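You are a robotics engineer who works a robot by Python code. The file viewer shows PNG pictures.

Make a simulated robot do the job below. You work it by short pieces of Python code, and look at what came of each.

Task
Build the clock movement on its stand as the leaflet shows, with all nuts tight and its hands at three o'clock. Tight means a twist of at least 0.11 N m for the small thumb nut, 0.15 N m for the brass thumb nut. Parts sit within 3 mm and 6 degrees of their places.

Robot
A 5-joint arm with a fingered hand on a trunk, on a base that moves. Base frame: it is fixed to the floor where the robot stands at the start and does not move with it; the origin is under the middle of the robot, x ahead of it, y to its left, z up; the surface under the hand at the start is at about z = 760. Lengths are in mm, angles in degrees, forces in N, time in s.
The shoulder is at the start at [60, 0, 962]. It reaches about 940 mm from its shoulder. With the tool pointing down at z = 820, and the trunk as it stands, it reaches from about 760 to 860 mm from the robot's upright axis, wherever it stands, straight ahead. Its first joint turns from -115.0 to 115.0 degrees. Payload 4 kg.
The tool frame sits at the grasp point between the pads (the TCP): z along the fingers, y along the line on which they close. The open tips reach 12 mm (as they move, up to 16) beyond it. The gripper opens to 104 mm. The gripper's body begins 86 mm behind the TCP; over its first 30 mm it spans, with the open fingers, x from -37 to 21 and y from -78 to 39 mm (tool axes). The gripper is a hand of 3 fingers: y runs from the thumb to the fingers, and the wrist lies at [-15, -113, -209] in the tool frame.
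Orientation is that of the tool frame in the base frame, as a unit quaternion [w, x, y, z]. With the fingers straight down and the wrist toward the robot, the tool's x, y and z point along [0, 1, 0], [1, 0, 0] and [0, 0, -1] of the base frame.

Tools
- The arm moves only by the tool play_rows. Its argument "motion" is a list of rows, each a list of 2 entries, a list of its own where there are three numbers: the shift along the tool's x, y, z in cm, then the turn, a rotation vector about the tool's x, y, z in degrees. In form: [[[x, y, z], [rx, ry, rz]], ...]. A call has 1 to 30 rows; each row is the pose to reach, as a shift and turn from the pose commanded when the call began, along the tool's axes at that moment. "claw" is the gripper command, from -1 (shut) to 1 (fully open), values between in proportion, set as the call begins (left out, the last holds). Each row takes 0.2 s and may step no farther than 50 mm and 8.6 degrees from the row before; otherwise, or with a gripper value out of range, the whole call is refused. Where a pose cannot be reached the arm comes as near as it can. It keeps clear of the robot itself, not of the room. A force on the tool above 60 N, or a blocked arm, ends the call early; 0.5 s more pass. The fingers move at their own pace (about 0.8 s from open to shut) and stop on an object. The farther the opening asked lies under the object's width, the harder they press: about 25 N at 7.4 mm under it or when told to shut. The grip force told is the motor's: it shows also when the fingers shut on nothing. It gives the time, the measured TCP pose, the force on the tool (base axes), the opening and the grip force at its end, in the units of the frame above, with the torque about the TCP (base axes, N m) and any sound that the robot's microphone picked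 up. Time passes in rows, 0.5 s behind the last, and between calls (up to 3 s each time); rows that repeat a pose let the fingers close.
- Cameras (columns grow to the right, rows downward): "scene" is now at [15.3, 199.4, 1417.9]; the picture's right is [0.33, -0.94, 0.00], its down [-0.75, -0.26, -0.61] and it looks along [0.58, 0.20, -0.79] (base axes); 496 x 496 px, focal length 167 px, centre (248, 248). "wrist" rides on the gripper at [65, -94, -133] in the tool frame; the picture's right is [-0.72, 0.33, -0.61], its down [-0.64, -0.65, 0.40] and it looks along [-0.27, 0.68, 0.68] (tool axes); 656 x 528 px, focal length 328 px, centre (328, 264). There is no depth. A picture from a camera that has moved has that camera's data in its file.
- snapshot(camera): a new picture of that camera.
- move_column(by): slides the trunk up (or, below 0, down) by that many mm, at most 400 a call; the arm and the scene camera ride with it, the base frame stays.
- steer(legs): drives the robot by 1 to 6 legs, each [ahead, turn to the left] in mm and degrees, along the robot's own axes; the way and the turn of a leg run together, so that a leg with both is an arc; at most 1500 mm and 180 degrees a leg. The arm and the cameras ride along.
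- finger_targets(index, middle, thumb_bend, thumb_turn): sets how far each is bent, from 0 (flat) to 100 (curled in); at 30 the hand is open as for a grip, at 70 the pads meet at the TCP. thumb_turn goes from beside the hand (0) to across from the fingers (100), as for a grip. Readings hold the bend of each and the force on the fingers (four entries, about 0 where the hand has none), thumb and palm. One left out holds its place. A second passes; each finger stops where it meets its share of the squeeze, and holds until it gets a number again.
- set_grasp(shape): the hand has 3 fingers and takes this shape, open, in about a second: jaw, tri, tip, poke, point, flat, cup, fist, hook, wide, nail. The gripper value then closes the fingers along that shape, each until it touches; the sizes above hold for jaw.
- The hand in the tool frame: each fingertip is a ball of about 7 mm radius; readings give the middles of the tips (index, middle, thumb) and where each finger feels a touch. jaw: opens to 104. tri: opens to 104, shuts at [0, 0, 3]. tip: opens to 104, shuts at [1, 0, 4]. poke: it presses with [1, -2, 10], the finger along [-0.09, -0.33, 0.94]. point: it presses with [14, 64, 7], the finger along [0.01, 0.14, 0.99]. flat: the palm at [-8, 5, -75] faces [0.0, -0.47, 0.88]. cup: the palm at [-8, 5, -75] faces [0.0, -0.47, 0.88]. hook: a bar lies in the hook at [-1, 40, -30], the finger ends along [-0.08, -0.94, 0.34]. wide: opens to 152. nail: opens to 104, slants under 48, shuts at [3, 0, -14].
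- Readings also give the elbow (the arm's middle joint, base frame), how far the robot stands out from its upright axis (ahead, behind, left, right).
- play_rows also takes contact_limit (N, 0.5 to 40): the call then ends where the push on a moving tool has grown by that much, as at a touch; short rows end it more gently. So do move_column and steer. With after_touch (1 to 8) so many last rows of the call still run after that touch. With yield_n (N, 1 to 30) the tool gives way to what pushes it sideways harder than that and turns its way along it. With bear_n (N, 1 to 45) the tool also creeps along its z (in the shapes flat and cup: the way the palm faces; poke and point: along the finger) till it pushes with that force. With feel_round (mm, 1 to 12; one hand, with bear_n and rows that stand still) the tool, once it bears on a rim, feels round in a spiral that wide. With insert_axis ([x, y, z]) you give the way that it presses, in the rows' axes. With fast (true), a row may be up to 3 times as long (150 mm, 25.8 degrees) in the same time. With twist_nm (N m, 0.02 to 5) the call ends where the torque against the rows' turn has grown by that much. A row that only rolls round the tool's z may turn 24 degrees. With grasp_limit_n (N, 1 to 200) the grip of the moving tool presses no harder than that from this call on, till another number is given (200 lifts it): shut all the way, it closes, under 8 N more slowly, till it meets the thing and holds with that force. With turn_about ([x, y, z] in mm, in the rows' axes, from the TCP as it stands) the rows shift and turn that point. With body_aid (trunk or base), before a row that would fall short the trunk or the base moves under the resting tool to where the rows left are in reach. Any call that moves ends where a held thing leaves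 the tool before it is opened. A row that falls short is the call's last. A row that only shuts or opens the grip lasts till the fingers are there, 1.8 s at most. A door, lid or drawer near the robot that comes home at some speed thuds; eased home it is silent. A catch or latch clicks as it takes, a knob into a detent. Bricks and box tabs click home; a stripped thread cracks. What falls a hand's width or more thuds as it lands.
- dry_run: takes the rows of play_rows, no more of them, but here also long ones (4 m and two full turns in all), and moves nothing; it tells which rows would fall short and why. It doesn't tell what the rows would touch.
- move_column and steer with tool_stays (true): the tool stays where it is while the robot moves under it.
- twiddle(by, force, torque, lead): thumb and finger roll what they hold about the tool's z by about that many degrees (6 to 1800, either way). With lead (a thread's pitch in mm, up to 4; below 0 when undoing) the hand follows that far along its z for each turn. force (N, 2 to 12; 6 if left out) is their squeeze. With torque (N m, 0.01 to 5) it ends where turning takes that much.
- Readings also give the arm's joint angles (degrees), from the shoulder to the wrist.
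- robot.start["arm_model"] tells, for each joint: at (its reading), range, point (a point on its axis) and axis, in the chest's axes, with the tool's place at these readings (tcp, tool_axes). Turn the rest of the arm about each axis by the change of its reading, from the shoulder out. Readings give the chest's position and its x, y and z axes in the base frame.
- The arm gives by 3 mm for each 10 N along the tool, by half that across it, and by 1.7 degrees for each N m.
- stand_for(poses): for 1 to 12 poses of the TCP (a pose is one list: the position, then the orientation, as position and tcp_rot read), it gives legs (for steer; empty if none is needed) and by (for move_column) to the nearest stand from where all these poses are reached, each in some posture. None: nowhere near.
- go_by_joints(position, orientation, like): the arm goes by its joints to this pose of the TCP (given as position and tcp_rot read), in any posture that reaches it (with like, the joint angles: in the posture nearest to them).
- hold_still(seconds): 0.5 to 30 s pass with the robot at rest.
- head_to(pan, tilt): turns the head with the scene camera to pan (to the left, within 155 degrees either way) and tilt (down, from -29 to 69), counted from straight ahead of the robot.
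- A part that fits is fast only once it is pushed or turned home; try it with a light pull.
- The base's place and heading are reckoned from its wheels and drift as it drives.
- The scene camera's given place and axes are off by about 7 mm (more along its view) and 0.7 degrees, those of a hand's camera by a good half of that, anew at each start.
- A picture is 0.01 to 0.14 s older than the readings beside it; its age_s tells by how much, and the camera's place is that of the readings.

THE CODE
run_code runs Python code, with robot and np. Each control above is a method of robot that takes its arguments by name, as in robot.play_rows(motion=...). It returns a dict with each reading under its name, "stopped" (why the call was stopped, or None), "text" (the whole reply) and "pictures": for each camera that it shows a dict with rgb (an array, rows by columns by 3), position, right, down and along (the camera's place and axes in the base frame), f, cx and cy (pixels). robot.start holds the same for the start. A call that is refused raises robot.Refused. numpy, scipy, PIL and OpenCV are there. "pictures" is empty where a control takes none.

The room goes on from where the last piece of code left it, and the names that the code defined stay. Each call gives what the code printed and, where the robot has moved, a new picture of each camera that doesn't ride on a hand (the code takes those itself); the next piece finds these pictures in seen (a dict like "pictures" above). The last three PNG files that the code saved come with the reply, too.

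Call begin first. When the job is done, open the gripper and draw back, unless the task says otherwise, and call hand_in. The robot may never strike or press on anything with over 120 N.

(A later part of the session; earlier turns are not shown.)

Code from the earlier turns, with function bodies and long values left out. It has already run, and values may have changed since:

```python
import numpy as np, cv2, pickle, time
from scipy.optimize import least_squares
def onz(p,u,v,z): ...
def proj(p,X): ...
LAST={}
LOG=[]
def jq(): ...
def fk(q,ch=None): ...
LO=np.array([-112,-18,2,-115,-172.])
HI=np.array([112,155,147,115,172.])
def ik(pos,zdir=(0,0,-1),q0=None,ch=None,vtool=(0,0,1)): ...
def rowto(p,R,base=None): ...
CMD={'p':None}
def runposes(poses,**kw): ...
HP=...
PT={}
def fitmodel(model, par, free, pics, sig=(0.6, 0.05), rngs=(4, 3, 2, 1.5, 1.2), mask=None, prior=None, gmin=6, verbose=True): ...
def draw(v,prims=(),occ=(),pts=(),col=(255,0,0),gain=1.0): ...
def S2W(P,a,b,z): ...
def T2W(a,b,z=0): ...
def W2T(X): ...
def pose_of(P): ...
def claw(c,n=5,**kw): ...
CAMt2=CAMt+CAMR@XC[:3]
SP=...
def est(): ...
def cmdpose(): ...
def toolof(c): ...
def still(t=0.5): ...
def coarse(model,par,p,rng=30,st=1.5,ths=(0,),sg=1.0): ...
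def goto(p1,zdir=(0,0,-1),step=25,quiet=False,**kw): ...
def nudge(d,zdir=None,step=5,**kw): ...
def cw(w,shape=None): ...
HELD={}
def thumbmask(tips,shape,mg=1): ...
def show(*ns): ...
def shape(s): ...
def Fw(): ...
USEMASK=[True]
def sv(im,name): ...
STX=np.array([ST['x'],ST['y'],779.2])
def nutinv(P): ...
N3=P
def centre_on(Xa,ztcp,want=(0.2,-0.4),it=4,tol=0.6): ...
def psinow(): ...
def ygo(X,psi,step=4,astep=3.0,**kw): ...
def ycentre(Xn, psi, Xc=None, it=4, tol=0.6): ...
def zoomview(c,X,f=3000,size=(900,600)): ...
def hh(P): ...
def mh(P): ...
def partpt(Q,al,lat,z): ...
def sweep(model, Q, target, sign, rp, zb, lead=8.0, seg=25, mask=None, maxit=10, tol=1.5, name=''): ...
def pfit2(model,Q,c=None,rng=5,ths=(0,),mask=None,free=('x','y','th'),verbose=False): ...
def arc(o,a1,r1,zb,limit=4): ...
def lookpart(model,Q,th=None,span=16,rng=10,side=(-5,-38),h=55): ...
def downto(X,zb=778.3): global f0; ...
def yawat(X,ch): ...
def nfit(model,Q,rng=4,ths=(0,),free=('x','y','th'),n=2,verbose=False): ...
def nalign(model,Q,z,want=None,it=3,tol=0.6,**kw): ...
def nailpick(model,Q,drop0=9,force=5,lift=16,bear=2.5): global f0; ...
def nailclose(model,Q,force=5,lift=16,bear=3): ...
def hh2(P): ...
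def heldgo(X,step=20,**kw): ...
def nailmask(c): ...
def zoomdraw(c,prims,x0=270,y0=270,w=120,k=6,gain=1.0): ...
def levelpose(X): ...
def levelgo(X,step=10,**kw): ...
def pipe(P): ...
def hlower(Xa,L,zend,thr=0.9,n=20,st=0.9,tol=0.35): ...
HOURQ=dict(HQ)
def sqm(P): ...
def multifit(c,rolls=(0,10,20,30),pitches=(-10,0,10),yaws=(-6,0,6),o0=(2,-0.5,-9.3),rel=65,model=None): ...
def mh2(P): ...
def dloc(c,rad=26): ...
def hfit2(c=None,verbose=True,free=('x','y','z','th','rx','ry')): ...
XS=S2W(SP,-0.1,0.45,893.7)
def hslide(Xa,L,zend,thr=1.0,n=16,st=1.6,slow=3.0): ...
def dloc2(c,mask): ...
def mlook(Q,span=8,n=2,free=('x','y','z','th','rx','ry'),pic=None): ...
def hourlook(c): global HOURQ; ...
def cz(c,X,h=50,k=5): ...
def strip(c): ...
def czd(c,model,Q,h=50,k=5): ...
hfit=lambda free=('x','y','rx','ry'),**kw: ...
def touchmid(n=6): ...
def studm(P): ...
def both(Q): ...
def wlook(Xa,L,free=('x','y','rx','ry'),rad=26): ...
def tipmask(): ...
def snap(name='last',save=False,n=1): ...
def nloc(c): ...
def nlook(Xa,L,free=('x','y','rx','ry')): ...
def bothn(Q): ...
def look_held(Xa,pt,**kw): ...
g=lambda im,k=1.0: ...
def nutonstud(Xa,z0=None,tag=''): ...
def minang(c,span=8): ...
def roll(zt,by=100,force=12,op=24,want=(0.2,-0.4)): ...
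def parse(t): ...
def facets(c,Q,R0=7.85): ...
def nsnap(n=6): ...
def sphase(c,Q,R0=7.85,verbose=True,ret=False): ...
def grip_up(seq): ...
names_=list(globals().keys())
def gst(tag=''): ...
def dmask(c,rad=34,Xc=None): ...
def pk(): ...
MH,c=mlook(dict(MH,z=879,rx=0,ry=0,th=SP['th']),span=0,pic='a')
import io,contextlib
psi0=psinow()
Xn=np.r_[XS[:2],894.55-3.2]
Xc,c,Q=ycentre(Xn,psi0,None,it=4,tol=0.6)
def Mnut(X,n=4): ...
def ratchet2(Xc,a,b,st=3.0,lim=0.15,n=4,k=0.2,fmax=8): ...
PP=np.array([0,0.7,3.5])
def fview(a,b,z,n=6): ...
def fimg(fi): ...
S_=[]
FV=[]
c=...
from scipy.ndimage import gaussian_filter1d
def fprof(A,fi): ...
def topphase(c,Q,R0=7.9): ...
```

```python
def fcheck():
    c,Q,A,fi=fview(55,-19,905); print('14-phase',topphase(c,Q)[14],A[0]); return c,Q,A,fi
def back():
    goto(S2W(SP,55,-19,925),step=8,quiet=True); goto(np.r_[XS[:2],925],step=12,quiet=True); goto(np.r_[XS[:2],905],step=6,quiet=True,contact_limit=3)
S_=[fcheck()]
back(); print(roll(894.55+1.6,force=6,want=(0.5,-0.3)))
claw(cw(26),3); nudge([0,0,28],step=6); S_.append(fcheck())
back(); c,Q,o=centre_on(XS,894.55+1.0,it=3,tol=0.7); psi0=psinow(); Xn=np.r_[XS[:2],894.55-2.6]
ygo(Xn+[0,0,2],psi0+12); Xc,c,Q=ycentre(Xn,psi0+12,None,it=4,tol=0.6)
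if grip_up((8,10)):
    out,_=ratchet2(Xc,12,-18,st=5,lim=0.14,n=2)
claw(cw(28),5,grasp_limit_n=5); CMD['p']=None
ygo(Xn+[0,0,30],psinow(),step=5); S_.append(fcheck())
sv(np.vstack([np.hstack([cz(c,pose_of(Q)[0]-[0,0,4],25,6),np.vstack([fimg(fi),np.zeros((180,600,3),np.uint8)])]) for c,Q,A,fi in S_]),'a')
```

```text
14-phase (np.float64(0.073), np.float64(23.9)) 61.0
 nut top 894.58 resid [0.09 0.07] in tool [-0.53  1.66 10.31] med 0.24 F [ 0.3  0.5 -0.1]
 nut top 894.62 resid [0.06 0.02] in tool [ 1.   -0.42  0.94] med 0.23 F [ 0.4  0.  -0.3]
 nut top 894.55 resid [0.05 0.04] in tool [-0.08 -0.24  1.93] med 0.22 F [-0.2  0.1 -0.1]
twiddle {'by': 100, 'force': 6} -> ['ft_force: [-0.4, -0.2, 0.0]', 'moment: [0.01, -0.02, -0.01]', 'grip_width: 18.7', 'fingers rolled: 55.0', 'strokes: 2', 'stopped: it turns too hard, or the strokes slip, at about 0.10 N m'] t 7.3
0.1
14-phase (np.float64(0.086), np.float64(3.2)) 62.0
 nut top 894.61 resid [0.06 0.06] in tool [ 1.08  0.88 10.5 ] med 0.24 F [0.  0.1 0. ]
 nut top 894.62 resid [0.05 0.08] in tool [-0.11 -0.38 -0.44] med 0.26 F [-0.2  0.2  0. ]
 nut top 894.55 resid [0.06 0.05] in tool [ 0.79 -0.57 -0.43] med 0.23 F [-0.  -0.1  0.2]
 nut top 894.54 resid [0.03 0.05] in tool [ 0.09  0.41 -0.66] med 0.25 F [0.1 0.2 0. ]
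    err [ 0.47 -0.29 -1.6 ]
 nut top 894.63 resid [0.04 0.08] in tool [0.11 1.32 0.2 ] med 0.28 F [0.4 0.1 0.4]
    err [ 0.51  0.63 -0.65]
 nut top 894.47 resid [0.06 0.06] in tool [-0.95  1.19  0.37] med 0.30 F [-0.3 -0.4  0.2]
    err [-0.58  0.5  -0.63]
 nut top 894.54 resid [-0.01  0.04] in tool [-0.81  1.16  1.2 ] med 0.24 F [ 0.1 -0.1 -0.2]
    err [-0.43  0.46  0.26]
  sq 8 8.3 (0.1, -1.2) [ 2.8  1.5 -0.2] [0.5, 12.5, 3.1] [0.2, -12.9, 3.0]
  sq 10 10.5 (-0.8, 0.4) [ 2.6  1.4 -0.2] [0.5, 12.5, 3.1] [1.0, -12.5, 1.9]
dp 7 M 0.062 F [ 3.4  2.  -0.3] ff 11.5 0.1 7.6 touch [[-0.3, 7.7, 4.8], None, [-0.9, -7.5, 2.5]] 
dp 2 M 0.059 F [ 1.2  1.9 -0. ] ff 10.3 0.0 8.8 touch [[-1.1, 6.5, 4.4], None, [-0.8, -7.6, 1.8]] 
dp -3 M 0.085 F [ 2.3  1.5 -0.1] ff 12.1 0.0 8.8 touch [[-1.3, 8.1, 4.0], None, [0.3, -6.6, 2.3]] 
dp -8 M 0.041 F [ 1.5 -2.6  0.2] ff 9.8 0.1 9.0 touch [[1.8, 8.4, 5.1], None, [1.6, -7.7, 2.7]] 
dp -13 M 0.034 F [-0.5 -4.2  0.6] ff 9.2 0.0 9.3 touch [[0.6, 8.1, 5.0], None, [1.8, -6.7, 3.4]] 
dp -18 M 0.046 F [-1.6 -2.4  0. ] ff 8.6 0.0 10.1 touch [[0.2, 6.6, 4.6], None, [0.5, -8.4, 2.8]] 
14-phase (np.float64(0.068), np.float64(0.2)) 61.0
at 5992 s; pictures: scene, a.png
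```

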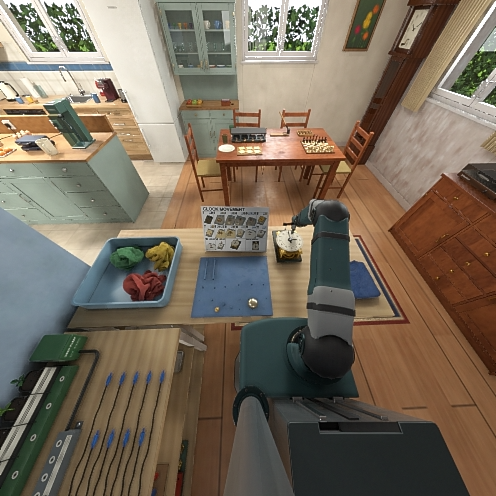

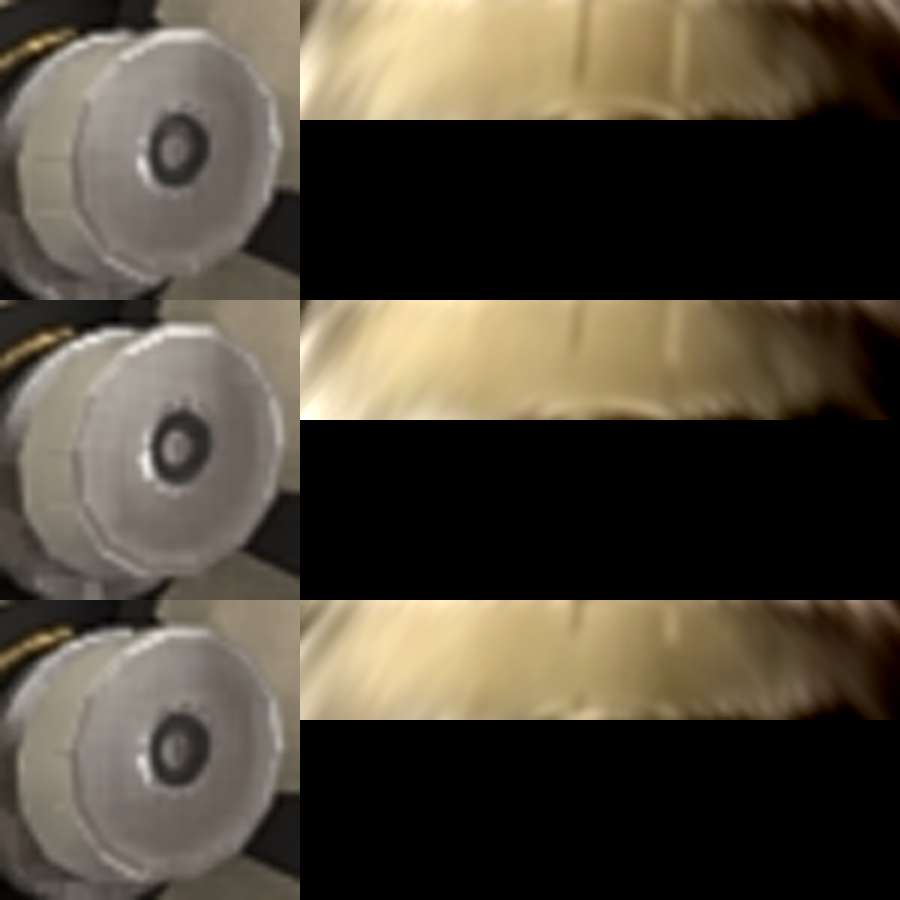

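```python
def ycentre2(Xn,psi,Xc=None,it=5,tol=0.5):
    Xc=Xn.copy() if Xc is None else Xc.copy()
    for i in range(it):
        ygo(Xc,psi); still(0.5)
        with contextlib.redirect_stdout(io.StringIO()): c,Q,o=nutonstud(Xn)
        tp,tR=toolof(c)[:2]; e=Xn-(tp+tR@PP); et=tR.T@e
        if abs(et[0])<tol and abs(et[1])<0.8 and abs(et[2])<0.8: break
        if i<it-1: Xc=Xc+0.55*e
    print('   centred',et.round(2))
    return Xc
back(); psi0=psinow(); Xn=np.r_[XS[:2],894.55-3.0]; PP=np.array([0,0.3,3.5])
ygo(Xn+[0,0,4],psi0+6); Xc=ycentre2(Xn,psi0+6)
if grip_up((9,13,17)):
    out,_=ratchet2(Xc,6,-10,st=2,lim=0.135,n=2,k=0.12)
claw(cw(28),5,grasp_limit_n=5); CMD['p']=None
```

```text
centred [ 0.1   0.02 -0.04]
  sq 9 7.1 (-0.2, 0.6) [0.4 0.9 0.1] [0.7, 12.7, 2.8] [0.5, -11.5, 3.1]
  sq 13 10.2 (-1.0, -0.4) [ 0.   1.2 -0.2] [0.7, 12.7, 2.8] [0.5, -11.5, 3.1]
  sq 17 13.5 (0.7, -0.3) [-0.3  0.9 -0.3] [2.2, 11.2, 3.4] [0.3, -11.3, 2.1]
dp 4 M 0.050 F [ 0.4  1.6 -0.1] ff 15.2 0.0 15.4 touch [[-0.3, 9.7, 3.4], None, [-0.5, -6.2, 3.3]] 
dp 2 M 0.085 F [-0.2  1.9  0.1] ff 15.5 0.0 15.4 touch [[-0.3, 9.6, 3.2], None, [-0.2, -6.4, 3.5]] 
dp 0 M 0.104 F [1.1 2.3 0.4] ff 16.9 0.0 15.0 touch [[-1.2, 8.9, 3.3], None, [0.2, -6.2, 3.8]] 
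dp -2 M 0.086 F [-0.2  1.2  0.1] ff 15.8 0.0 15.4 touch [[-1.0, 8.5, 3.6], None, [0.2, -6.3, 2.8]] 
dp -4 M 0.141 F [-0.4  1.3  0. ] ff 16.0 0.0 15.7 touch [[-0.6, 8.9, 2.4], None, [-0.4, -6.8, 2.9]] 
dp -6 M 0.140 F [1.7 1.7 0.3] ff 18.0 0.0 15.0 touch [[-0.6, 8.9, 3.1], None, [1.5, -7.3, 3.7]]
at 6017 s; pictures: scene
```

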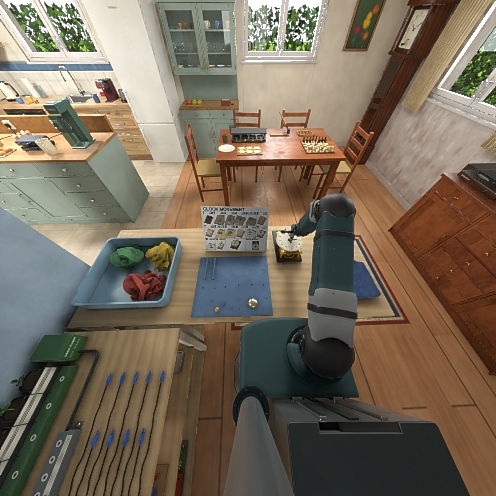

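```python
ygo(Xn+[0,0,30],psinow(),step=5); S_.append(fcheck())
back(); ygo(Xn+[0,0,4],psi0+6); Xc=ycentre2(Xn,psi0+6,Xc)
if grip_up((9,13,18)):
    out,_=ratchet2(Xc,6,-12,st=2,lim=0.15,n=4,k=0.12)
claw(cw(28),5,grasp_limit_n=5); CMD['p']=None
ygo(Xn+[0,0,30],psinow(),step=5); S_.append(fcheck())
sv(np.vstack([np.hstack([cz(c,pose_of(Q)[0]-[0,0,4],25,6),np.vstack([fimg(fi),np.zeros((180,600,3),np.uint8)])]) for c,Q,A,fi in S_[-3:]]),'a')
Qm=minang(S_[-1][0],3)
```

```text
14-phase (np.float64(0.127), np.float64(25.5)) 60.0
   centred [0.83 0.8  0.24]
  sq 9 4.0 (-0.6, 0.3) [ 1.4 -0.2  0.3] [1.0, 14.1, 3.1] [1.1, -12.7, 3.5]
  sq 13 5.5 (0.3, 0.5) [ 1.3 -0.2  0.3] [0.3, 14.6, 4.3] [1.1, -12.7, 3.5]
  sq 18 8.3 (0.4, -0.5) [ 1.6 -0.   0.1] [0.3, 13.3, 3.9] [1.1, -12.7, 3.5]
dp 4 M -0.001 F [0.5 0.6 0.1] ff 13.7 0.0 13.5 touch [[1.6, 8.6, 3.9], None, [1.2, -7.2, 2.9]] 
dp 2 M 0.080 F [0.7 3.4 0.1] ff 18.6 0.0 16.7 touch [[-1.0, 8.6, 4.7], None, [0.4, -6.8, 3.2]] 
dp 0 M 0.107 F [1.5 1.8 0. ] ff 19.0 0.0 16.3 touch [[-0.3, 8.2, 3.8], None, [1.4, -7.3, 3.1]] 
dp -2 M 0.132 F [0.1 2.  0.2] ff 17.9 0.1 16.7 touch [[0.1, 8.2, 3.6], None, [1.5, -6.2, 2.3]] 
dp -4 M 0.140 F [1.7 1.9 0.3] ff 19.1 0.0 16.5 touch [[-0.5, 7.8, 3.8], None, [2.2, -7.6, 2.9]] 
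dp -6 M 0.145 F [-1.   1.4  0.1] ff 18.0 0.1 18.1 touch [[-0.1, 8.4, 3.0], None, [1.9, -7.2, 3.3]] 
dp -8 M 0.155 F [ 1.3  1.7 -0. ] ff 19.2 0.0 17.3 touch [[-0.2, 7.9, 3.4], None, [1.5, -6.6, 3.0]] 
14-phase (np.float64(0.103), np.float64(25.4)) 62.0
minute -0.2 med 0.27 92
at 6064 s; pictures: scene, a.png
```

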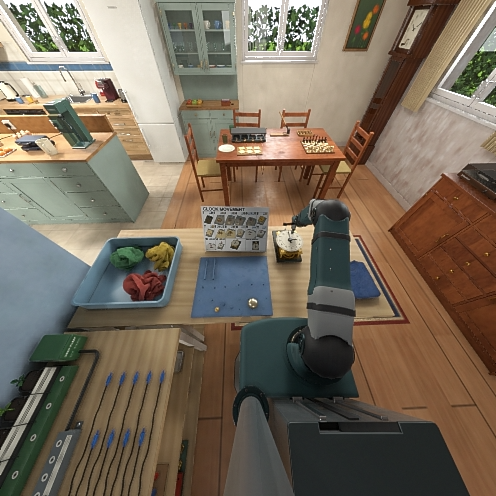

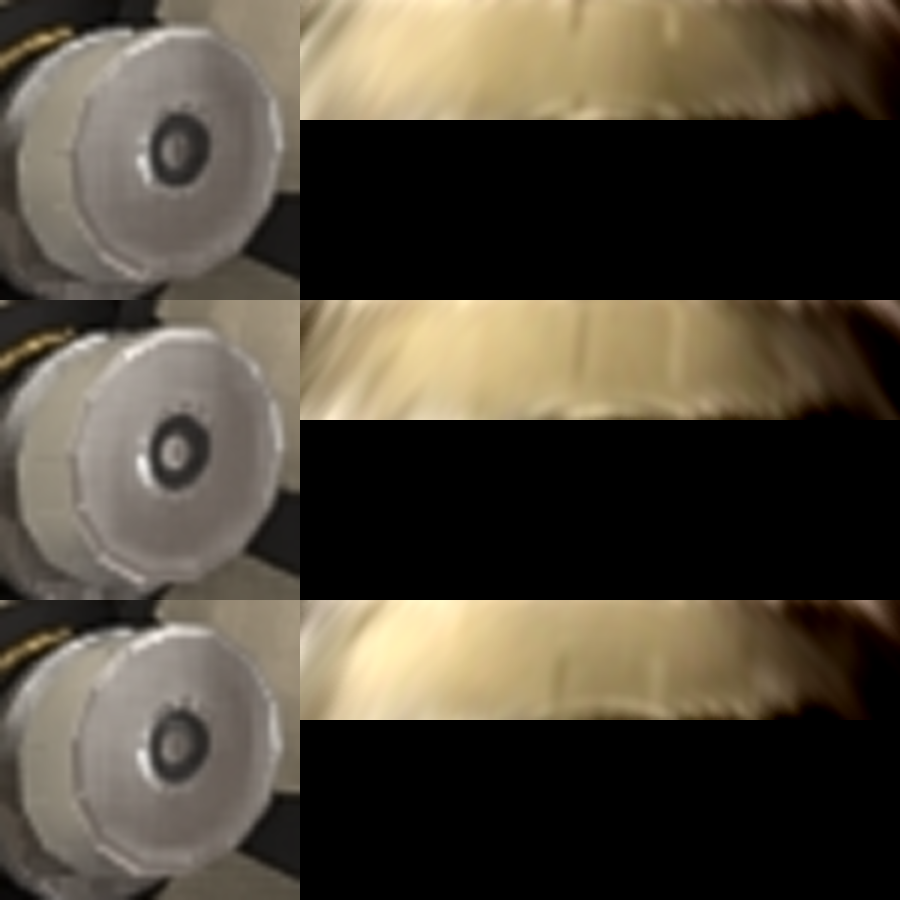

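```python
goto(S2W(SP,55,-19,940),step=8,quiet=True)
shape('poke'); USEMASK[0]=False
r=goto(S2W(SP,10,-55,932),step=10,quiet=True,contact_limit=3); still(0.8)
MH,c=mlook(dict(MH,z=879,rx=0,ry=0,th=SP['th']),span=0); hourlook(c); show('hh'); print(HOURQ)
sv(draw(zoomview(c,S2W(SP,10,-10,875),f=1000,size=(900,750)),hh(HOURQ)[0]+mh(MH)[0]),'a')
```

```text
minute hub [  0.3   0.4 879. ] th -0.8 tip [ 77.3  -0.5 877.2] N [ 1.3 -5.8] med 0.20 127
hour th -88.2 med 0.26
## hh (P) o=pose_of(P)#0; R=#1; W={return (o+(R@np.array([a,b,z],float)))}; zb=P['zb']; pr=[('circ',W(0,0,0),P['r'],40,R),('circ',W(0,0,0),P['rb'],30,R),('near',W(0,0,-P['h']),P['r'],16,R)]; L174:; s=each((1, -1)); pr=(pr+=[('seg',W((P['r']+2),(s*(P['w0']+(((P['w1']-P['w0'])*2)/(P['l1']-P['r'])))),zb),W(P['l1'],(s*P['w1']),zb),12),('seg',W(P['l1'],(s*P['w1']),zb),W(P['l2'],0,zb),10)]); ->L174; L392:; ?; return (pr,[]) 

{'x': np.float64(847.3064752435229), 'y': np.float64(213.58024522708533), 'z': np.float64(872.7928373918913), 'rx': 0, 'ry': 0, 'th': np.float64(-63.89513399858958), 'r': np.float64(12.785560776719098), 'rb': np.float64(9.470619154233464), 'h': np.float64(5.2164411966010515), 'zb': np.float64(-0.607589927712976), 'w0': np.float64(1.4938538909329981), 'w1': np.float64(5.08095580800013), 'l1': np.float64(35.069588234946615), 'l2': np.float64(49.972977047910845)}
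at 6071 s; pictures: scene, a.png
```

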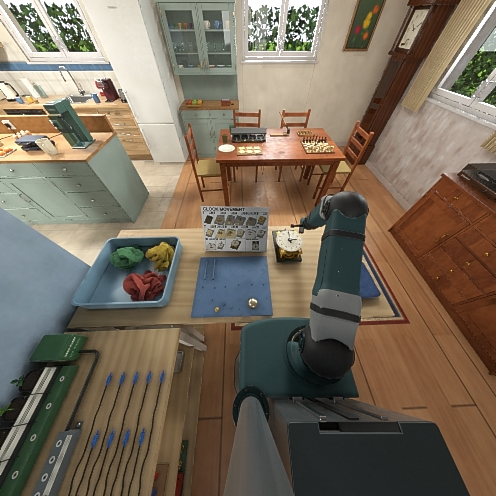

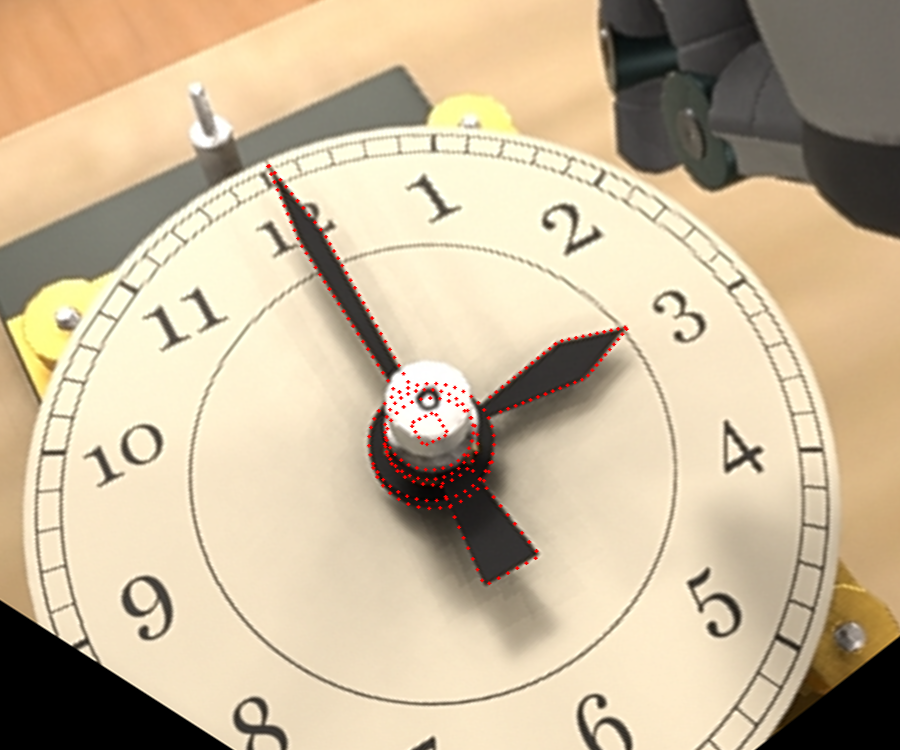

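```python
for n in ['edge','arcstep','stp','flatinit','stump','tcp','nutside','pose_y','piny','tipsmid']:
    try:
        print('#####',n); show(n)
    except Exception as e: print(n,'ERR',e)
i=names_.index('nutside'); print(names_[i-12:i+40]); print(W2T(STX) if np.size(STX)==3 else STX)
```

```text
##### edge
## edge (th) t=np.radians(th); return np.array([((11.1*np.cos(t))-(4.5*np.sin(t))),((11.1*np.sin(t))+(4.5*np.cos(t)))]) 

##### arcstep
## arcstep (th0, th1) d=(edge(th0)-edge(th1)); nudge(((ex*d[0])+np.array([0,0,-d[1]])),step=2); still(0.6); F=(Fw()-f0); p=est()#0; R=#1; print(th1,(R.T@((p+(R@cen))-STX)).round(1),(R.T@F).round(1),LAST.get('touch')); return F 

##### stp
## stp (dx, dz, t=0.7) nudge(((ex*dx)+np.array([0,0,-dz])),step=2); still(t); F=(Fw()-f0); p=est()#0; R=#1; print((R.T@((p+(R@cen))-STX)).round(1),(R.T@F).round(1),LAST.get('touch')); return F 

##### flatinit
## flatinit (o=(1.0, 0.5, 0.0)) HELD.update(model=nut,par=dict(NUT0),o=np.array(o,float),R=np.diag([]+(1.0, -1, -1))); return None 

##### stump
## stump (P) o=np.array([P['x'],P['y'],P['z']]); return ([('circ',o,P['r'],30,np.eye(3))],[]) 

##### tcp
## tcp () return toolof(snap())[0] 

##### nutside
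## nutside (P) o=np.array([P['x'],P['y'],P['z']]); n=np.array([np.cos(np.radians(P['az'])),np.sin(np.radians(P['az'])),0]); R=np.c_[(np.cross([]+(0, 0, 1),n),[]+(0, 0, 1),n)]; pr=[('circ',o,11.1,40,R),('circ',o,2.6,12,R)]; t=np.radians(np.linspace(40,140,9)); L496:; a=each(t); app ((o-(9*n))+(11.1*((np.cos(a)*R[(:,0)])+(np.sin(a)*R[(:,1)])))); ->L496; L654:; []; pts=a; a=?; L696:; i=each(range(8)); app ('seg',pts[i],pts[(i+1)],2); ->L696; L732:; []; i=pr; pr=(?+=i); return (pr,[]); ?; a=?; RERAISE ; ?; i=?; RERAISE  

##### pose_y
## pose_y (Xc, dy, pt=(0.3, 1.5, 3.6)) q_=ikup(Xc,dy,pt,ut=np.array([]+(0, 1.0, 0)))#0; e=#1; if (e<0.5) ->L86; LOAD_ASSERTION_ERROR ; RAISE_VARARGS ; L86:; return q_ 

##### piny
## piny (y=-0.35) o=HELD['o']; d=(o-CAMt2); HELD['o']=(CAMt2+((d*(y-CAMt2[1]))/d[1])); return None 

##### tipsmid
## tipsmid () t=np.array(LAST['fingertips']); return ((t[0]+t[2])/2) 

['NUTON', 'EXTRA2', 'OCC2', 'nutocc', 'KW', 'pinz', 'nl', 'Xp', 'alignz', 'nut_to_stud', 'a0', 'Xf', 'nutside', 'NS', 'n_', 'NC', 'dy', 'pose_y', 'NS2', 'nn', 'NC2', 'P2', 'tR', 'tips', 'P3', 'm', 'NC3', 'P4', 'NC4', 'c1', 'c2', 'stump', 'ST', 'v1', 'v2', 'STX', 'nt', 'Rh', 'im0', 'cen', 'P_', 'R_', 'ex', 'edge', 'f0', 'tcp', 'F', 'arcstep', 'stp', 'dx', 'flatinit', 'ztop']
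[493.69 266.83 779.2 ]
at 6071 s; pictures: none, as the robot has not moved
```

```python
for n in ['hand','clearance','clear','pathclr','armpose','column','baseT']:
    try:
        print('#####',n); show(n)
    except Exception as e: print(n,'ERR',e)
print(LO,HI)
print(W2T(np.array([N3['x'],N3['y'],0])))
```

```text
##### hand
## hand () L_=LAST; L60:; i=each((0, 1, 4)); app L_['finger forces'][i]; ->L60; L84:; []; i='ff'; ?(print,'w',L_['grip_width'],'gf',L_['grip_force'],i,'tips',L_['fingertips'],'touch',L_.get('touch'),'F',L_.get('mean force'),'M',L_['moment']); return None; ?; i=?; RERAISE  

##### clearance
## clearance (P, R, HPs=None) NOT_NONE HPs ->L20; <HP>->L22; L20:; L22:; H=(P+(HPs@R.T)); Tt=W2T(H); m=1000000000.0; L92:; a0=each(BOX)#0; a1=#1; b0=#2; b1=#3; z=#4; d=np.c_[(np.maximum((a0-Tt[(:,0)]),(Tt[(:,0)]-a1)),np.maximum((b0-Tt[(:,1)]),(Tt[(:,1)]-b1)),(Tt[(:,2)]-z))]; dd=(np.linalg.norm(np.maximum(d,0),axis=1)+np.minimum(d.max(1),0)); m=min(m,dd.min()); ->L92; L556:; ?; d=np.c_[(((H-Lc)@Ln),(abs(((H-Lc)@Lri))-210),(H[(:,2)]-1025))]; dd=(np.linalg.norm(np.maximum(d,0),axis=1)+np.minimum(d.max(1),0)); return min(m,dd.min()) 

##### clear
## clear (q0, q1) m=1000000000.0; mz=1000000000.0; L56:; t=each(np.linspace(0,1,20)); P=fk((q0+((q1-q0)*t)))#0; R=#1; H=(P+(HP@R.T)); m=min(m,((H-Lc)@Ln).min()); mz=min(mz,H[(:,2)].min()); ->L56; L294:; ?; return (m,mz) 

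##### pathclr
## pathclr (q0, q1) return min({?; L12:; t=each(.0); YIELD_VALUE ; clearance(*fk((q0+((q1-q0)*t))),**); ->L12; L78:; ?; return None; RERAISE }<np.linspace(0,1,30)>) 

##### armpose
## armpose (j0, r, z, pitch=0, side_=0) c=chest()#0; C=#1; az=np.radians(-j0); X=(c+(C@[(60+(r*np.cos(az))),(r*np.sin(az)),0])); X[2]=z; q0=jq().copy(); q0[0]=j0; q=ik(X,zd(X,pitch,side_),q0=q0)#0; e=#1; if (e<0.5) ->L320; LOAD_ASSERTION_ERROR ; RAISE_VARARGS ; L320:; return q 

##### column
## column (by, **kw) r=upd(robot.move_column(*(),**{'by',float(by)}+kw)); CMD['p']=None; print('chest',r['chest position'],r['stopped']); return r 

##### baseT
## baseT () b=base(); t=W2T([b[0],b[1],0]); return np.array([t[0],t[1],wrap((b[2]-TH))]) 

[-112.  -18.    2. -115. -172.] [112. 155. 147. 115. 172.]
[462.48 297.2    0.  ]
at 6071 s; pictures: none, as the robot has not moved
```

```python
print(HP.shape, HP.min(0),HP.max(0)); print(np.round(HP[HP[:,2]>-140]).astype(int).tolist()[:60]); show('chAt'); show('fk')
Xn3=np.array([N3['x'],N3['y'],776.0])
def tiltpose(X,tilt,pt=(0.3,-0.3,3.6),ch=None,q0=None):
    pt=np.array(pt,float)
    def f(q):
        P,R=fk(q,ch); return np.r_[P+R@pt-X,300*R[2,1],5*(np.degrees(np.arctan2(R[2,0],-R[2,2]))-tilt)]
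    if q0 is None:
        q0=ik(X,ch=ch)[0]; q0[4]=0
        best=None
        for j7 in (-60,0,60):
            s=least_squares(f,np.clip(q0+[0,0,0,0,j7],LO+.01,HI-.01),bounds=(LO,HI))
            if best is None or s.cost<best.cost: best=s
        s=best
    else: s=least_squares(f,np.clip(q0,LO+.01,HI-.01),bounds=(LO,HI))
    return s.x,np.linalg.norm(s.fun)
for t in (-65,-50,-30,0,30,50,65):
    q,e=tiltpose(Xn3,t); P,R=fk(q)
    print(t,q.round(1),round(e,2),'yaw %.0f'%np.degrees(np.arctan2(*W2T(R[:,1])[1::-1])),'wrist',W2T(P+R@[-15,-113,-209]).round(0),'cam',W2T(P+R@CAMt2).round(0))
```

```text
(32, 3) [ -65. -163. -259.] [90. 50. 12.]
[[-30, -25, 12], [-30, 25, 12], [-30, 50, -30], [-30, 50, -86], [-30, 45, -116], [-30, -58, -40], [-30, -78, -86], [-30, -78, -116], [26, -25, 12], [26, 25, 12], [26, 50, -30], [26, 50, -86], [26, 45, -116], [26, -58, -40], [26, -78, -86], [26, -78, -116], [40, -119, -108], [40, -69, -108], [90, -119, -108], [90, -69, -108]]
## chAt (a, b, hd, z) p=T2W(a,b,0); return (np.array([p[0],p[1],z]),Rz((hd+TH))) 

## fk (q, ch=None) if ch ->L38; ch; L38:; c=chest()#0; C=#1; p=fk_chest(q)#0; R=#1; return ((c+(C@p)),(C@R)) 

-65 [ -62.5   90.7  119.3 -100.3  -74.3] 0.0 yaw 112 wrist [331. 124. 880.] cam [357. 155. 776.]
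-50 [-61.7  81.5 124.2 -84.8 -63.2] 0.0 yaw 106 wrist [347. 146. 924.] cam [349. 167. 815.]
-30 [-60.1  71.8 125.4 -63.5 -43.8] 0.0 yaw 93 wrist [375. 180. 968.] cam [344. 198. 863.]
0 [-55.8  67.2 123.6 -47.8  -0. ] 0.0 yaw 55 wrist [410. 196. 989.] cam [357. 257. 913.]
30 [-52.8  75.2 125.3 -66.7  43.8] 0.0 yaw 18 wrist [393. 148. 952.] cam [378. 255. 926.]
50 [-52.3  86.4 121.8 -87.4  63.2] 0.0 yaw 6 wrist [368. 114. 901.] cam [376. 224. 912.]
65 [ -52.3   95.9  115.1 -101.3   74.3] 0.0 yaw 1 wrist [353.  96. 852.] cam [371. 199. 891.]
at 6071 s; pictures: none, as the robot has not moved
```

```python
goto(S2W(SP,10,-55,980),step=15,quiet=True)
shape('tip'); claw(cw(33),4,grasp_limit_n=5); USEMASK[0]=True; HELD['on']=False
def dryq(qs):
    b=cmdpose(); rows=[rowto(*fk(q),b) for q in qs]
    return robot.dry_run(motion=rows)['text'][:400]
r=goto(T2W(640,120,960),step=30,quiet=True); print(r['stopped'])
r=goto(np.r_[Xn3[:2],900],step=25,quiet=True); print(r['stopped'],jq())
r=goto(np.r_[Xn3[:2],820],step=12,quiet=True,contact_limit=3); print(r['stopped']); still(0.8)
N3.update(zt=778.9,zh=775.8,zb=767.3,rc=7.2,r=10.87,rb=2.55)
c=snap(n=3)
Q=coarse(nutinv,dict(N3,th=0),c,8,st=1.0,ths=(0,)); Q,_=fitmodel(nutinv,Q,['x','y'],[c],sig=None,rngs=(3,2,1.5,1.2),gmin=3,verbose=False); print(W2T([Q['x'],Q['y'],0]),fitmodel.med)
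N3=Q
sv(draw(c,*nutinv(Q),pts=[STX,T2W(473,222,777),T2W(517,331,780),T2W(470,350,767.3),T2W(406,300,760),T2W(406,200,760)]),'a')
```

```text
None
None [-56.2  44.6 136.2 -37.9   0.1]
None
[464.68 297.33   0.  ] 0.2094584615235903
at 6086 s; pictures: scene, a.png
```

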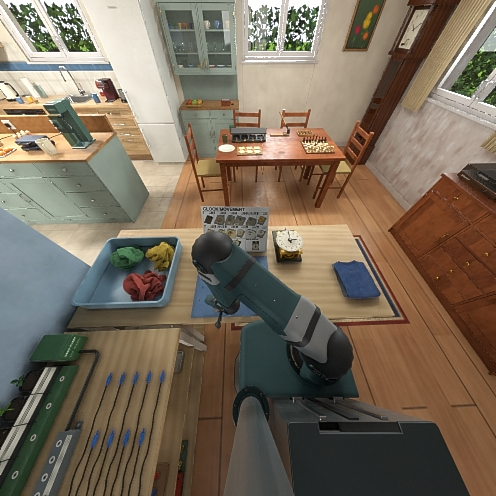

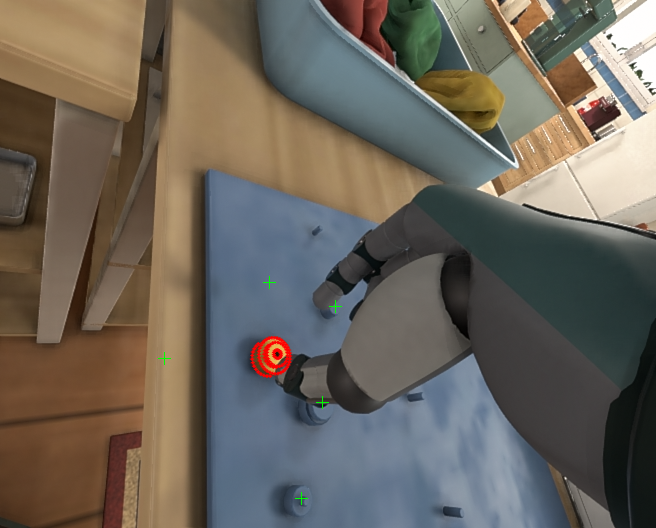

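```python
for px,z in (((317,233),767.3),((209,171),767.3),((370,222),767.3),((265,75),760),((298,503),772)):
    print(px,W2T(onz(c,px,z)).round(0)) if True else None
PT=np.array([0.3,-0.3,3.6])
def tgo(X,t1,step=6,astep=4.0,**kw):
    P,R=cmdpose(); X0=P+R@PT; t0=np.degrees(np.arctan2(R[2,0],-R[2,2]))
    n=int(max(1,np.ceil(np.linalg.norm(X-X0)/step),np.ceil(abs(t1-t0)*1.75/astep)))
    q=jq(); poses=[]
    for k in range(1,n+1):
        q,e=tiltpose(X0+(X-X0)*k/n,t0+(t1-t0)*k/n,PT,q0=q); assert e<0.5,(k,e)
        poses.append(fk(q))
    return runposes(poses,**kw)
Xn3=np.array([N3['x'],N3['y'],776.0])
r=tgo(Xn3+[0,0,70],0); r=tgo(Xn3+[0,0,70],50,contact_limit=4); print(r['stopped'],jq())
r=tgo(Xn3+[0,0,30],50,contact_limit=2.5); print(r['stopped']); still(0.8)
c=snap(n=3)
Q=coarse(nutinv,dict(N3,th=0),c,6,st=1.0,ths=(0,)); Q,_=fitmodel(nutinv,Q,['x','y'],[c],sig=None,rngs=(3,2,1.5,1.2),gmin=3,verbose=False); print(W2T([Q['x'],Q['y'],0]),fitmodel.med)
sv(draw(c,*nutinv(Q),pts=[STX]),'a')
```

```text
Traceback (most recent call last):
  File "code579", line 2, in <module>
    print(px,W2T(onz(c,px,z)).round(0)) if True else None
                 ~~~^^^^^^^^
TypeError: onz() missing 1 required positional argument: 'z'
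at 6086 s; pictures: none, as the robot has not moved
```

```python
for px,z in (((317,233),767.3),((209,171),767.3),((370,222),767.3),((265,75),760),((298,503),772)):
    print(px,W2T(onz(c,px[0],px[1],z)).round(0))
PT=np.array([0.3,-0.3,3.6])
def tgo(X,t1,step=6,astep=4.0,**kw):
    P,R=cmdpose(); X0=P+R@PT; t0=np.degrees(np.arctan2(R[2,0],-R[2,2]))
    n=int(max(1,np.ceil(np.linalg.norm(X-X0)/step),np.ceil(abs(t1-t0)*1.75/astep)))
    q=jq(); poses=[]
    for k in range(1,n+1):
        q,e=tiltpose(X0+(X-X0)*k/n,t0+(t1-t0)*k/n,PT,q0=q); assert e<0.5,(k,e)
        poses.append(fk(q))
    return runposes(poses,**kw)
Xn3=np.array([N3['x'],N3['y'],776.0])
r=tgo(Xn3+[0,0,70],0); r=tgo(Xn3+[0,0,70],50,contact_limit=4); print(r['stopped'],jq())
r=tgo(Xn3+[0,0,30],50,contact_limit=2.5); print(r['stopped']); still(0.8)
c=snap(n=3)
Q=coarse(nutinv,dict(N3,th=0),c,6,st=1.0,ths=(0,)); Q,_=fitmodel(nutinv,Q,['x','y'],[c],sig=None,rngs=(3,2,1.5,1.2),gmin=3,verbose=False); print(W2T([Q['x'],Q['y'],0]),fitmodel.med)
sv(draw(c,*nutinv(Q),pts=[STX]),'a')
```

```text
(317, 233) [522. 403. 767.]
(209, 171) [427. 432. 767.]
(370, 222) [597. 435. 767.]
(265, 75) [490. 593. 760.]
(298, 503) [474. 219. 772.]
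None [-52.   74.  132.6 -85.8  63. ]
None
[465.03 298.11   0.  ] 0.17032863424716543
at 6095 s; pictures: scene, a.png
```

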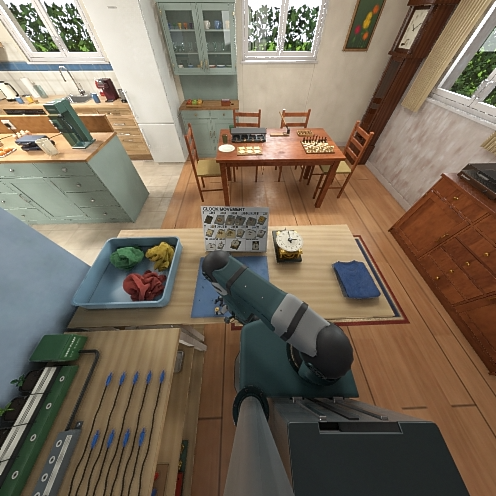

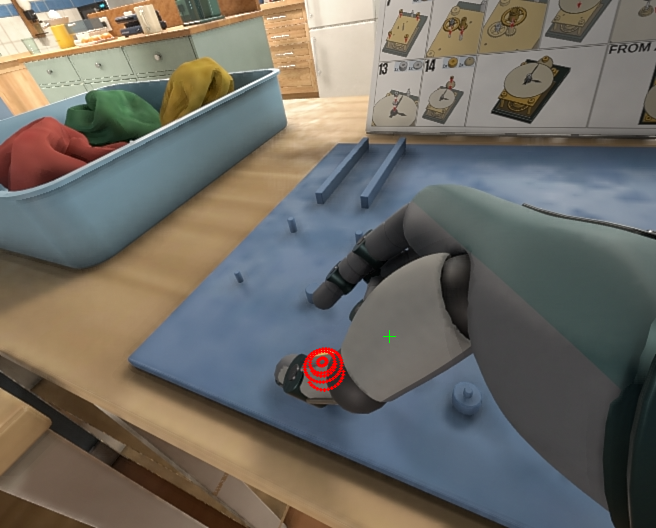

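```python
f0=Fw().copy()
r=tgo(Xn3+[0,0,10],50,step=3,contact_limit=1.8); print(r['stopped'],LAST.get('touch')); still(0.8)
def invfit(c,Q):
    m=c['mask'].copy(); uu=proj(c,np.array([Q['x'],Q['y'],775])); k=np.zeros_like(m); cv2.circle(k,(int(uu[0]),int(uu[1])),30,255,-1)
    c2=dict(c,mask=m|(k&thumbmask(LAST['fingertips'],'tip')))
    Q,_=fitmodel(nutinv,Q,['x','y'],[c2],sig=None,rngs=(4,3,2,1.5,1.2),gmin=3,verbose=False)
    P,R=toolof(c)[:2]; pin=P+R@PT; d=np.array([Q['x'],Q['y'],775.8])-pin
    ey=R[:,1]*[1,1,0]; ey/=np.linalg.norm(ey); ex=np.cross(ey,[0,0,-1.])
    print('nut - pinch: across %.2f along %.2f up %.2f'%(d@ex,d@ey,d[2]),'med %.2f'%fitmodel.med,len(fitmodel.data[0][1]),(Fw()-f0).round(1),LAST.get('touch'))
    return Q,d
c=snap(n=3); Q,d=invfit(c,N3)
X_=np.array([Q['x'],Q['y'],775])
sv(np.hstack([cz(c,X_,50,6),czd(c,nutinv,Q,50,6)]),'a')
```

```text
None None
nut - pinch: across -0.94 along -1.26 up -11.13 med 0.24 63 [ 0.5  0.1 -0.3] None
at 6098 s; pictures: scene, a.png
```

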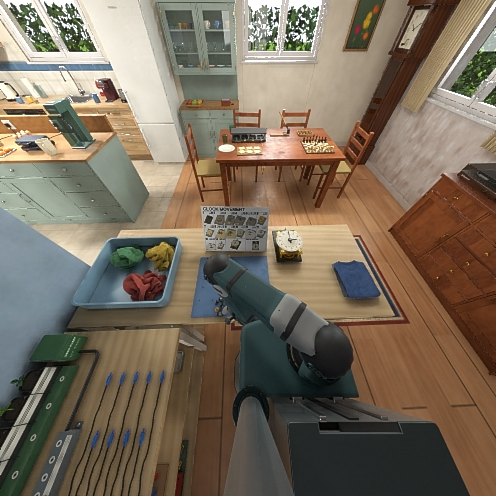

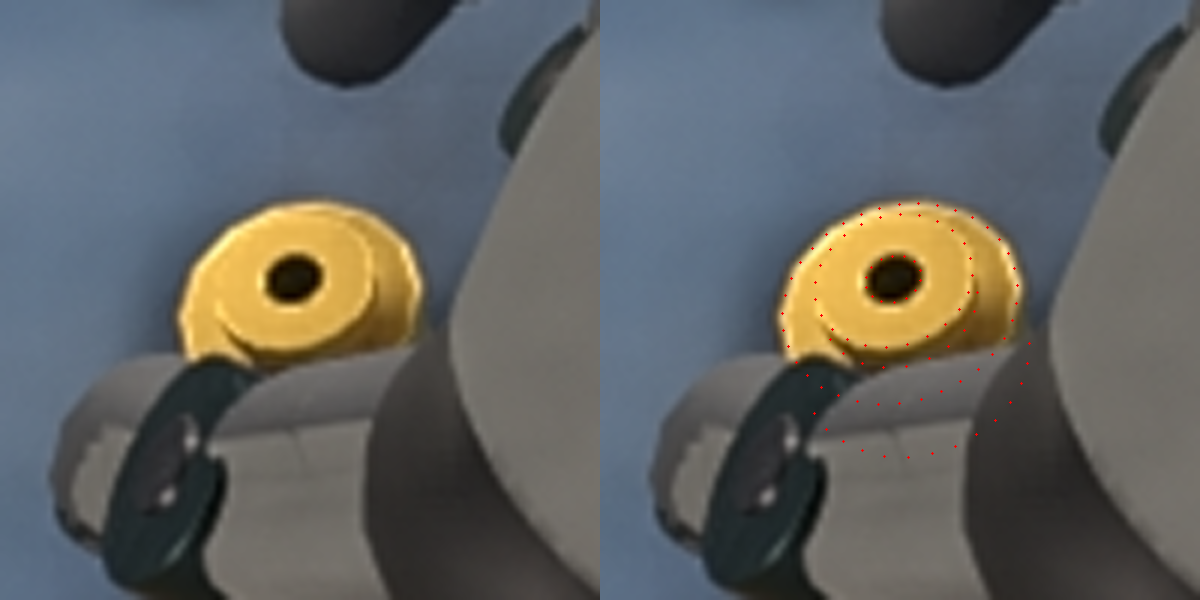

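```python
def tnudge(d,**kw):
    P,R=cmdpose(); t0=np.degrees(np.arctan2(R[2,0],-R[2,2]))
    return tgo(P+R@PT+np.array(d,float),t0,step=2,**kw)
still(0.8); f0=Fw().copy()
for i in range(12):
    dz=-3 if d[2]<-5 else -0.9
    tnudge(np.r_[0.6*d[:2],dz]); still(0.7)
    c=snap(n=2); Q,d=invfit(c,Q); F=Fw()-f0
    if F[2]>0.8 or np.linalg.norm(F)>2 or d[2]>2.5: break
X_=np.array([Q['x'],Q['y'],775])
sv(np.hstack([cz(c,X_,50,6),czd(c,nutinv,Q,50,6)]),'a')
```

```text
nut - pinch: across -0.62 along -0.33 up -6.80 med 0.27 78 [-0.1  0.1  0.3] None
nut - pinch: across -0.82 along -0.46 up -3.15 med 0.32 83 [0.2 0.4 0.1] None
nut - pinch: across 0.01 along 0.37 up -2.64 med 0.26 84 [ 0.1 -0.   0.4] None
nut - pinch: across 0.06 along 0.22 up -2.61 med 0.32 85 [-0.1 -0.3  1.8] [None, None, [-5.8, -27.0, 10.8]]
at 6104 s; pictures: scene, a.png
```

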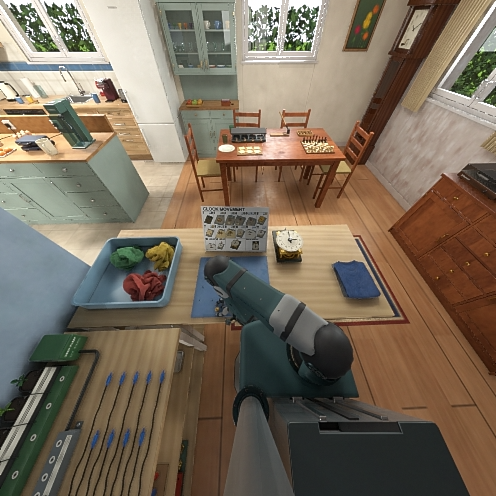

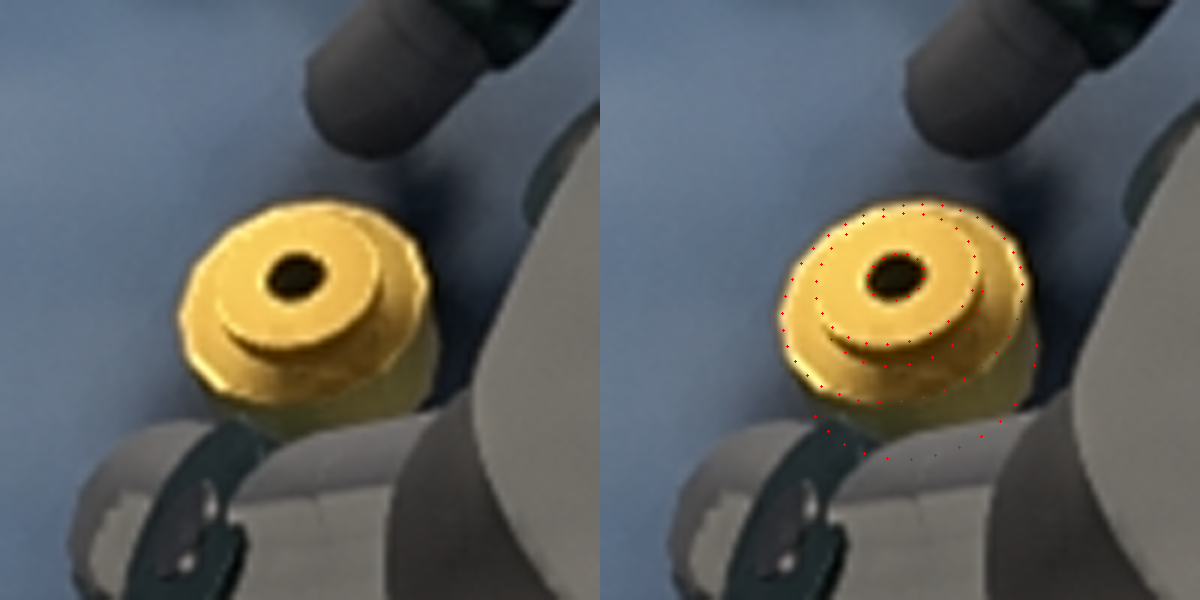

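```python
Q=dict(Q,zt=Q['zt']+1.5,zh=Q['zh']+1.5,zb=Q['zb']+1.5)
Q,d=invfit(c,Q)
tnudge(np.r_[0.8*d[:2],0.7]); still(0.7)
for i in range(3):
    c=snap(n=2); Q,d=invfit(c,Q)
    P,R=toolof(c)[:2]; ey=R[:,1]*[1,1,0]; ex=np.cross(ey,[0,0,-1.])
    if abs(d@ex)<0.5 and abs(d@ey)<1.2: break
    tnudge(np.r_[0.6*d[:2],0]); still(0.7)
claw(-1,10,grasp_limit_n=5); still(0.5); gst('closed')
c0=snap(n=2); Q,d=invfit(c0,Q)
tnudge([0,0,8]); still(0.8); gst('lifted')
c=snap(n=2); X_=toolof(c)[0]
sv(np.hstack([cz(c0,toolof(c0)[0],50,6),cz(c,X_,50,6)]),'a')
```

```text
nut - pinch: across -0.66 along -0.80 up -2.61 med 0.21 83 [-0.1 -0.3  1.8] [None, None, [-5.8, -27.0, 10.8]]
nut - pinch: across -0.06 along -0.60 up -2.80 med 0.17 86 [-0.1  0.4  2.4] [None, None, [-4.5, -26.4, 11.6]]
closed w 15.5 g 2.9 F [ 0.1 -0.1  0.7] ff 3.3 0.0 4.1 tips [[1.5, 16.0, 3.8], [-9.3, -3.0, -53.0], [1.2, -15.2, 3.0]] touch [[-1.5, 10.9, 3.1], None, [-0.9, -9.5, 4.7]] 
nut - pinch: across -0.15 along 1.39 up -2.86 med 0.24 65 [0.2 0.1 0.8] [[-1.5, 10.9, 3.1], None, [-0.9, -9.5, 4.7]]
lifted w 15.2 g 2.7 F [ 0.1 -0.5 -0.5] ff 3.1 0.0 3.2 tips [[0.3, 15.9, 4.2], [-9.3, -3.0, -53.0], [1.3, -15.6, 3.1]] touch [[-0.9, 10.9, 2.6], None, [1.6, -8.5, 3.9]]
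at 6111 s; pictures: scene, a.png
```

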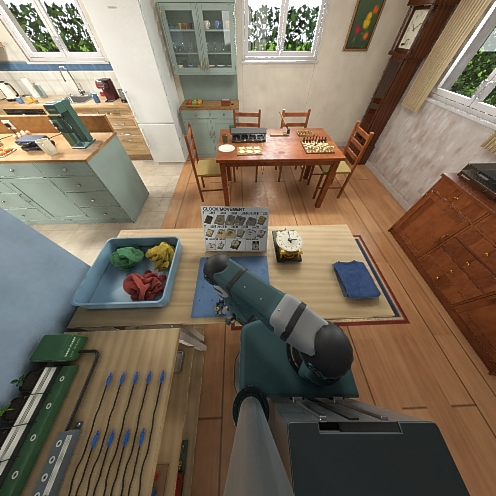

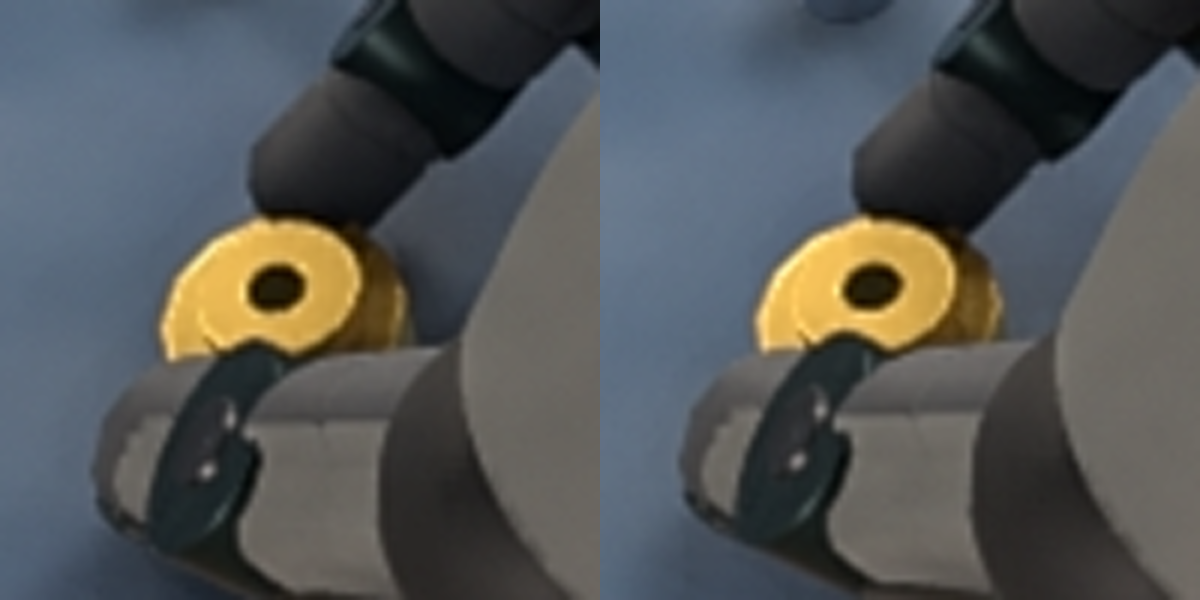

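```python
Xr=T2W(472,352,800)
P,R=cmdpose(); r=tgo(np.r_[(P+R@PT)[:2],802],50); r=tgo(Xr,30,contact_limit=3); print(r['stopped']); gst()
r=tgo(Xr,0,contact_limit=3); print(r['stopped']); gst(); c1=snap(n=1)
r=tgo(Xr,-55,contact_limit=3); print(r['stopped'],jq()); still(0.6); gst(); c=snap(n=2)
sv(np.hstack([cv2.resize(cz(c1,toolof(c1)[0],50,6),(528,528)),c['rgb']]),'a')
q,e=tiltpose(T2W(472,352,780),-68,PT,q0=jq()); P,R=fk(q); print(q,e,W2T(P+R@CAMt2),W2T(P+HP[16:20]@R.T).round(0))
```

```text
None
 w 14.7 g 2.7 F [0.  0.8 0.4] ff 3.1 0.0 3.2 tips [[0.3, 15.9, 4.2], [-9.3, -3.0, -53.0], [1.5, -14.6, 4.3]] touch [[-0.8, 11.5, 2.8], None, [-2.1, -9.4, 4.4]] 
None
 w 14.7 g 2.9 F [-1.1  0.2  0.2] ff 3.1 0.1 3.2 tips [[0.3, 15.9, 4.2], [-9.3, -3.0, -53.0], [1.5, -14.6, 4.3]] touch [[-1.4, 11.1, 3.3], None, [-0.5, -9.1, 3.6]] 
None [-64.   77.8 120.3 -81.  -67.3]
 w 14.7 g 2.9 F [-0.3 -0.  -0.3] ff 3.0 0.0 3.2 tips [[0.3, 15.9, 4.2], [-9.3, -3.0, -53.0], [1.5, -14.6, 4.3]] touch [[-0.7, 10.3, 2.7], None, [-1.1, -8.8, 4.5]] 
[-64.76  88.86 113.29 -94.75 -76.33] 8.631113804914722e-11 [374.18 204.44 772.46] [[372. 175. 804.]
 [414. 195. 785.]
 [351. 221. 804.]
 [393. 240. 785.]]
at 6125 s; pictures: scene, a.png
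```

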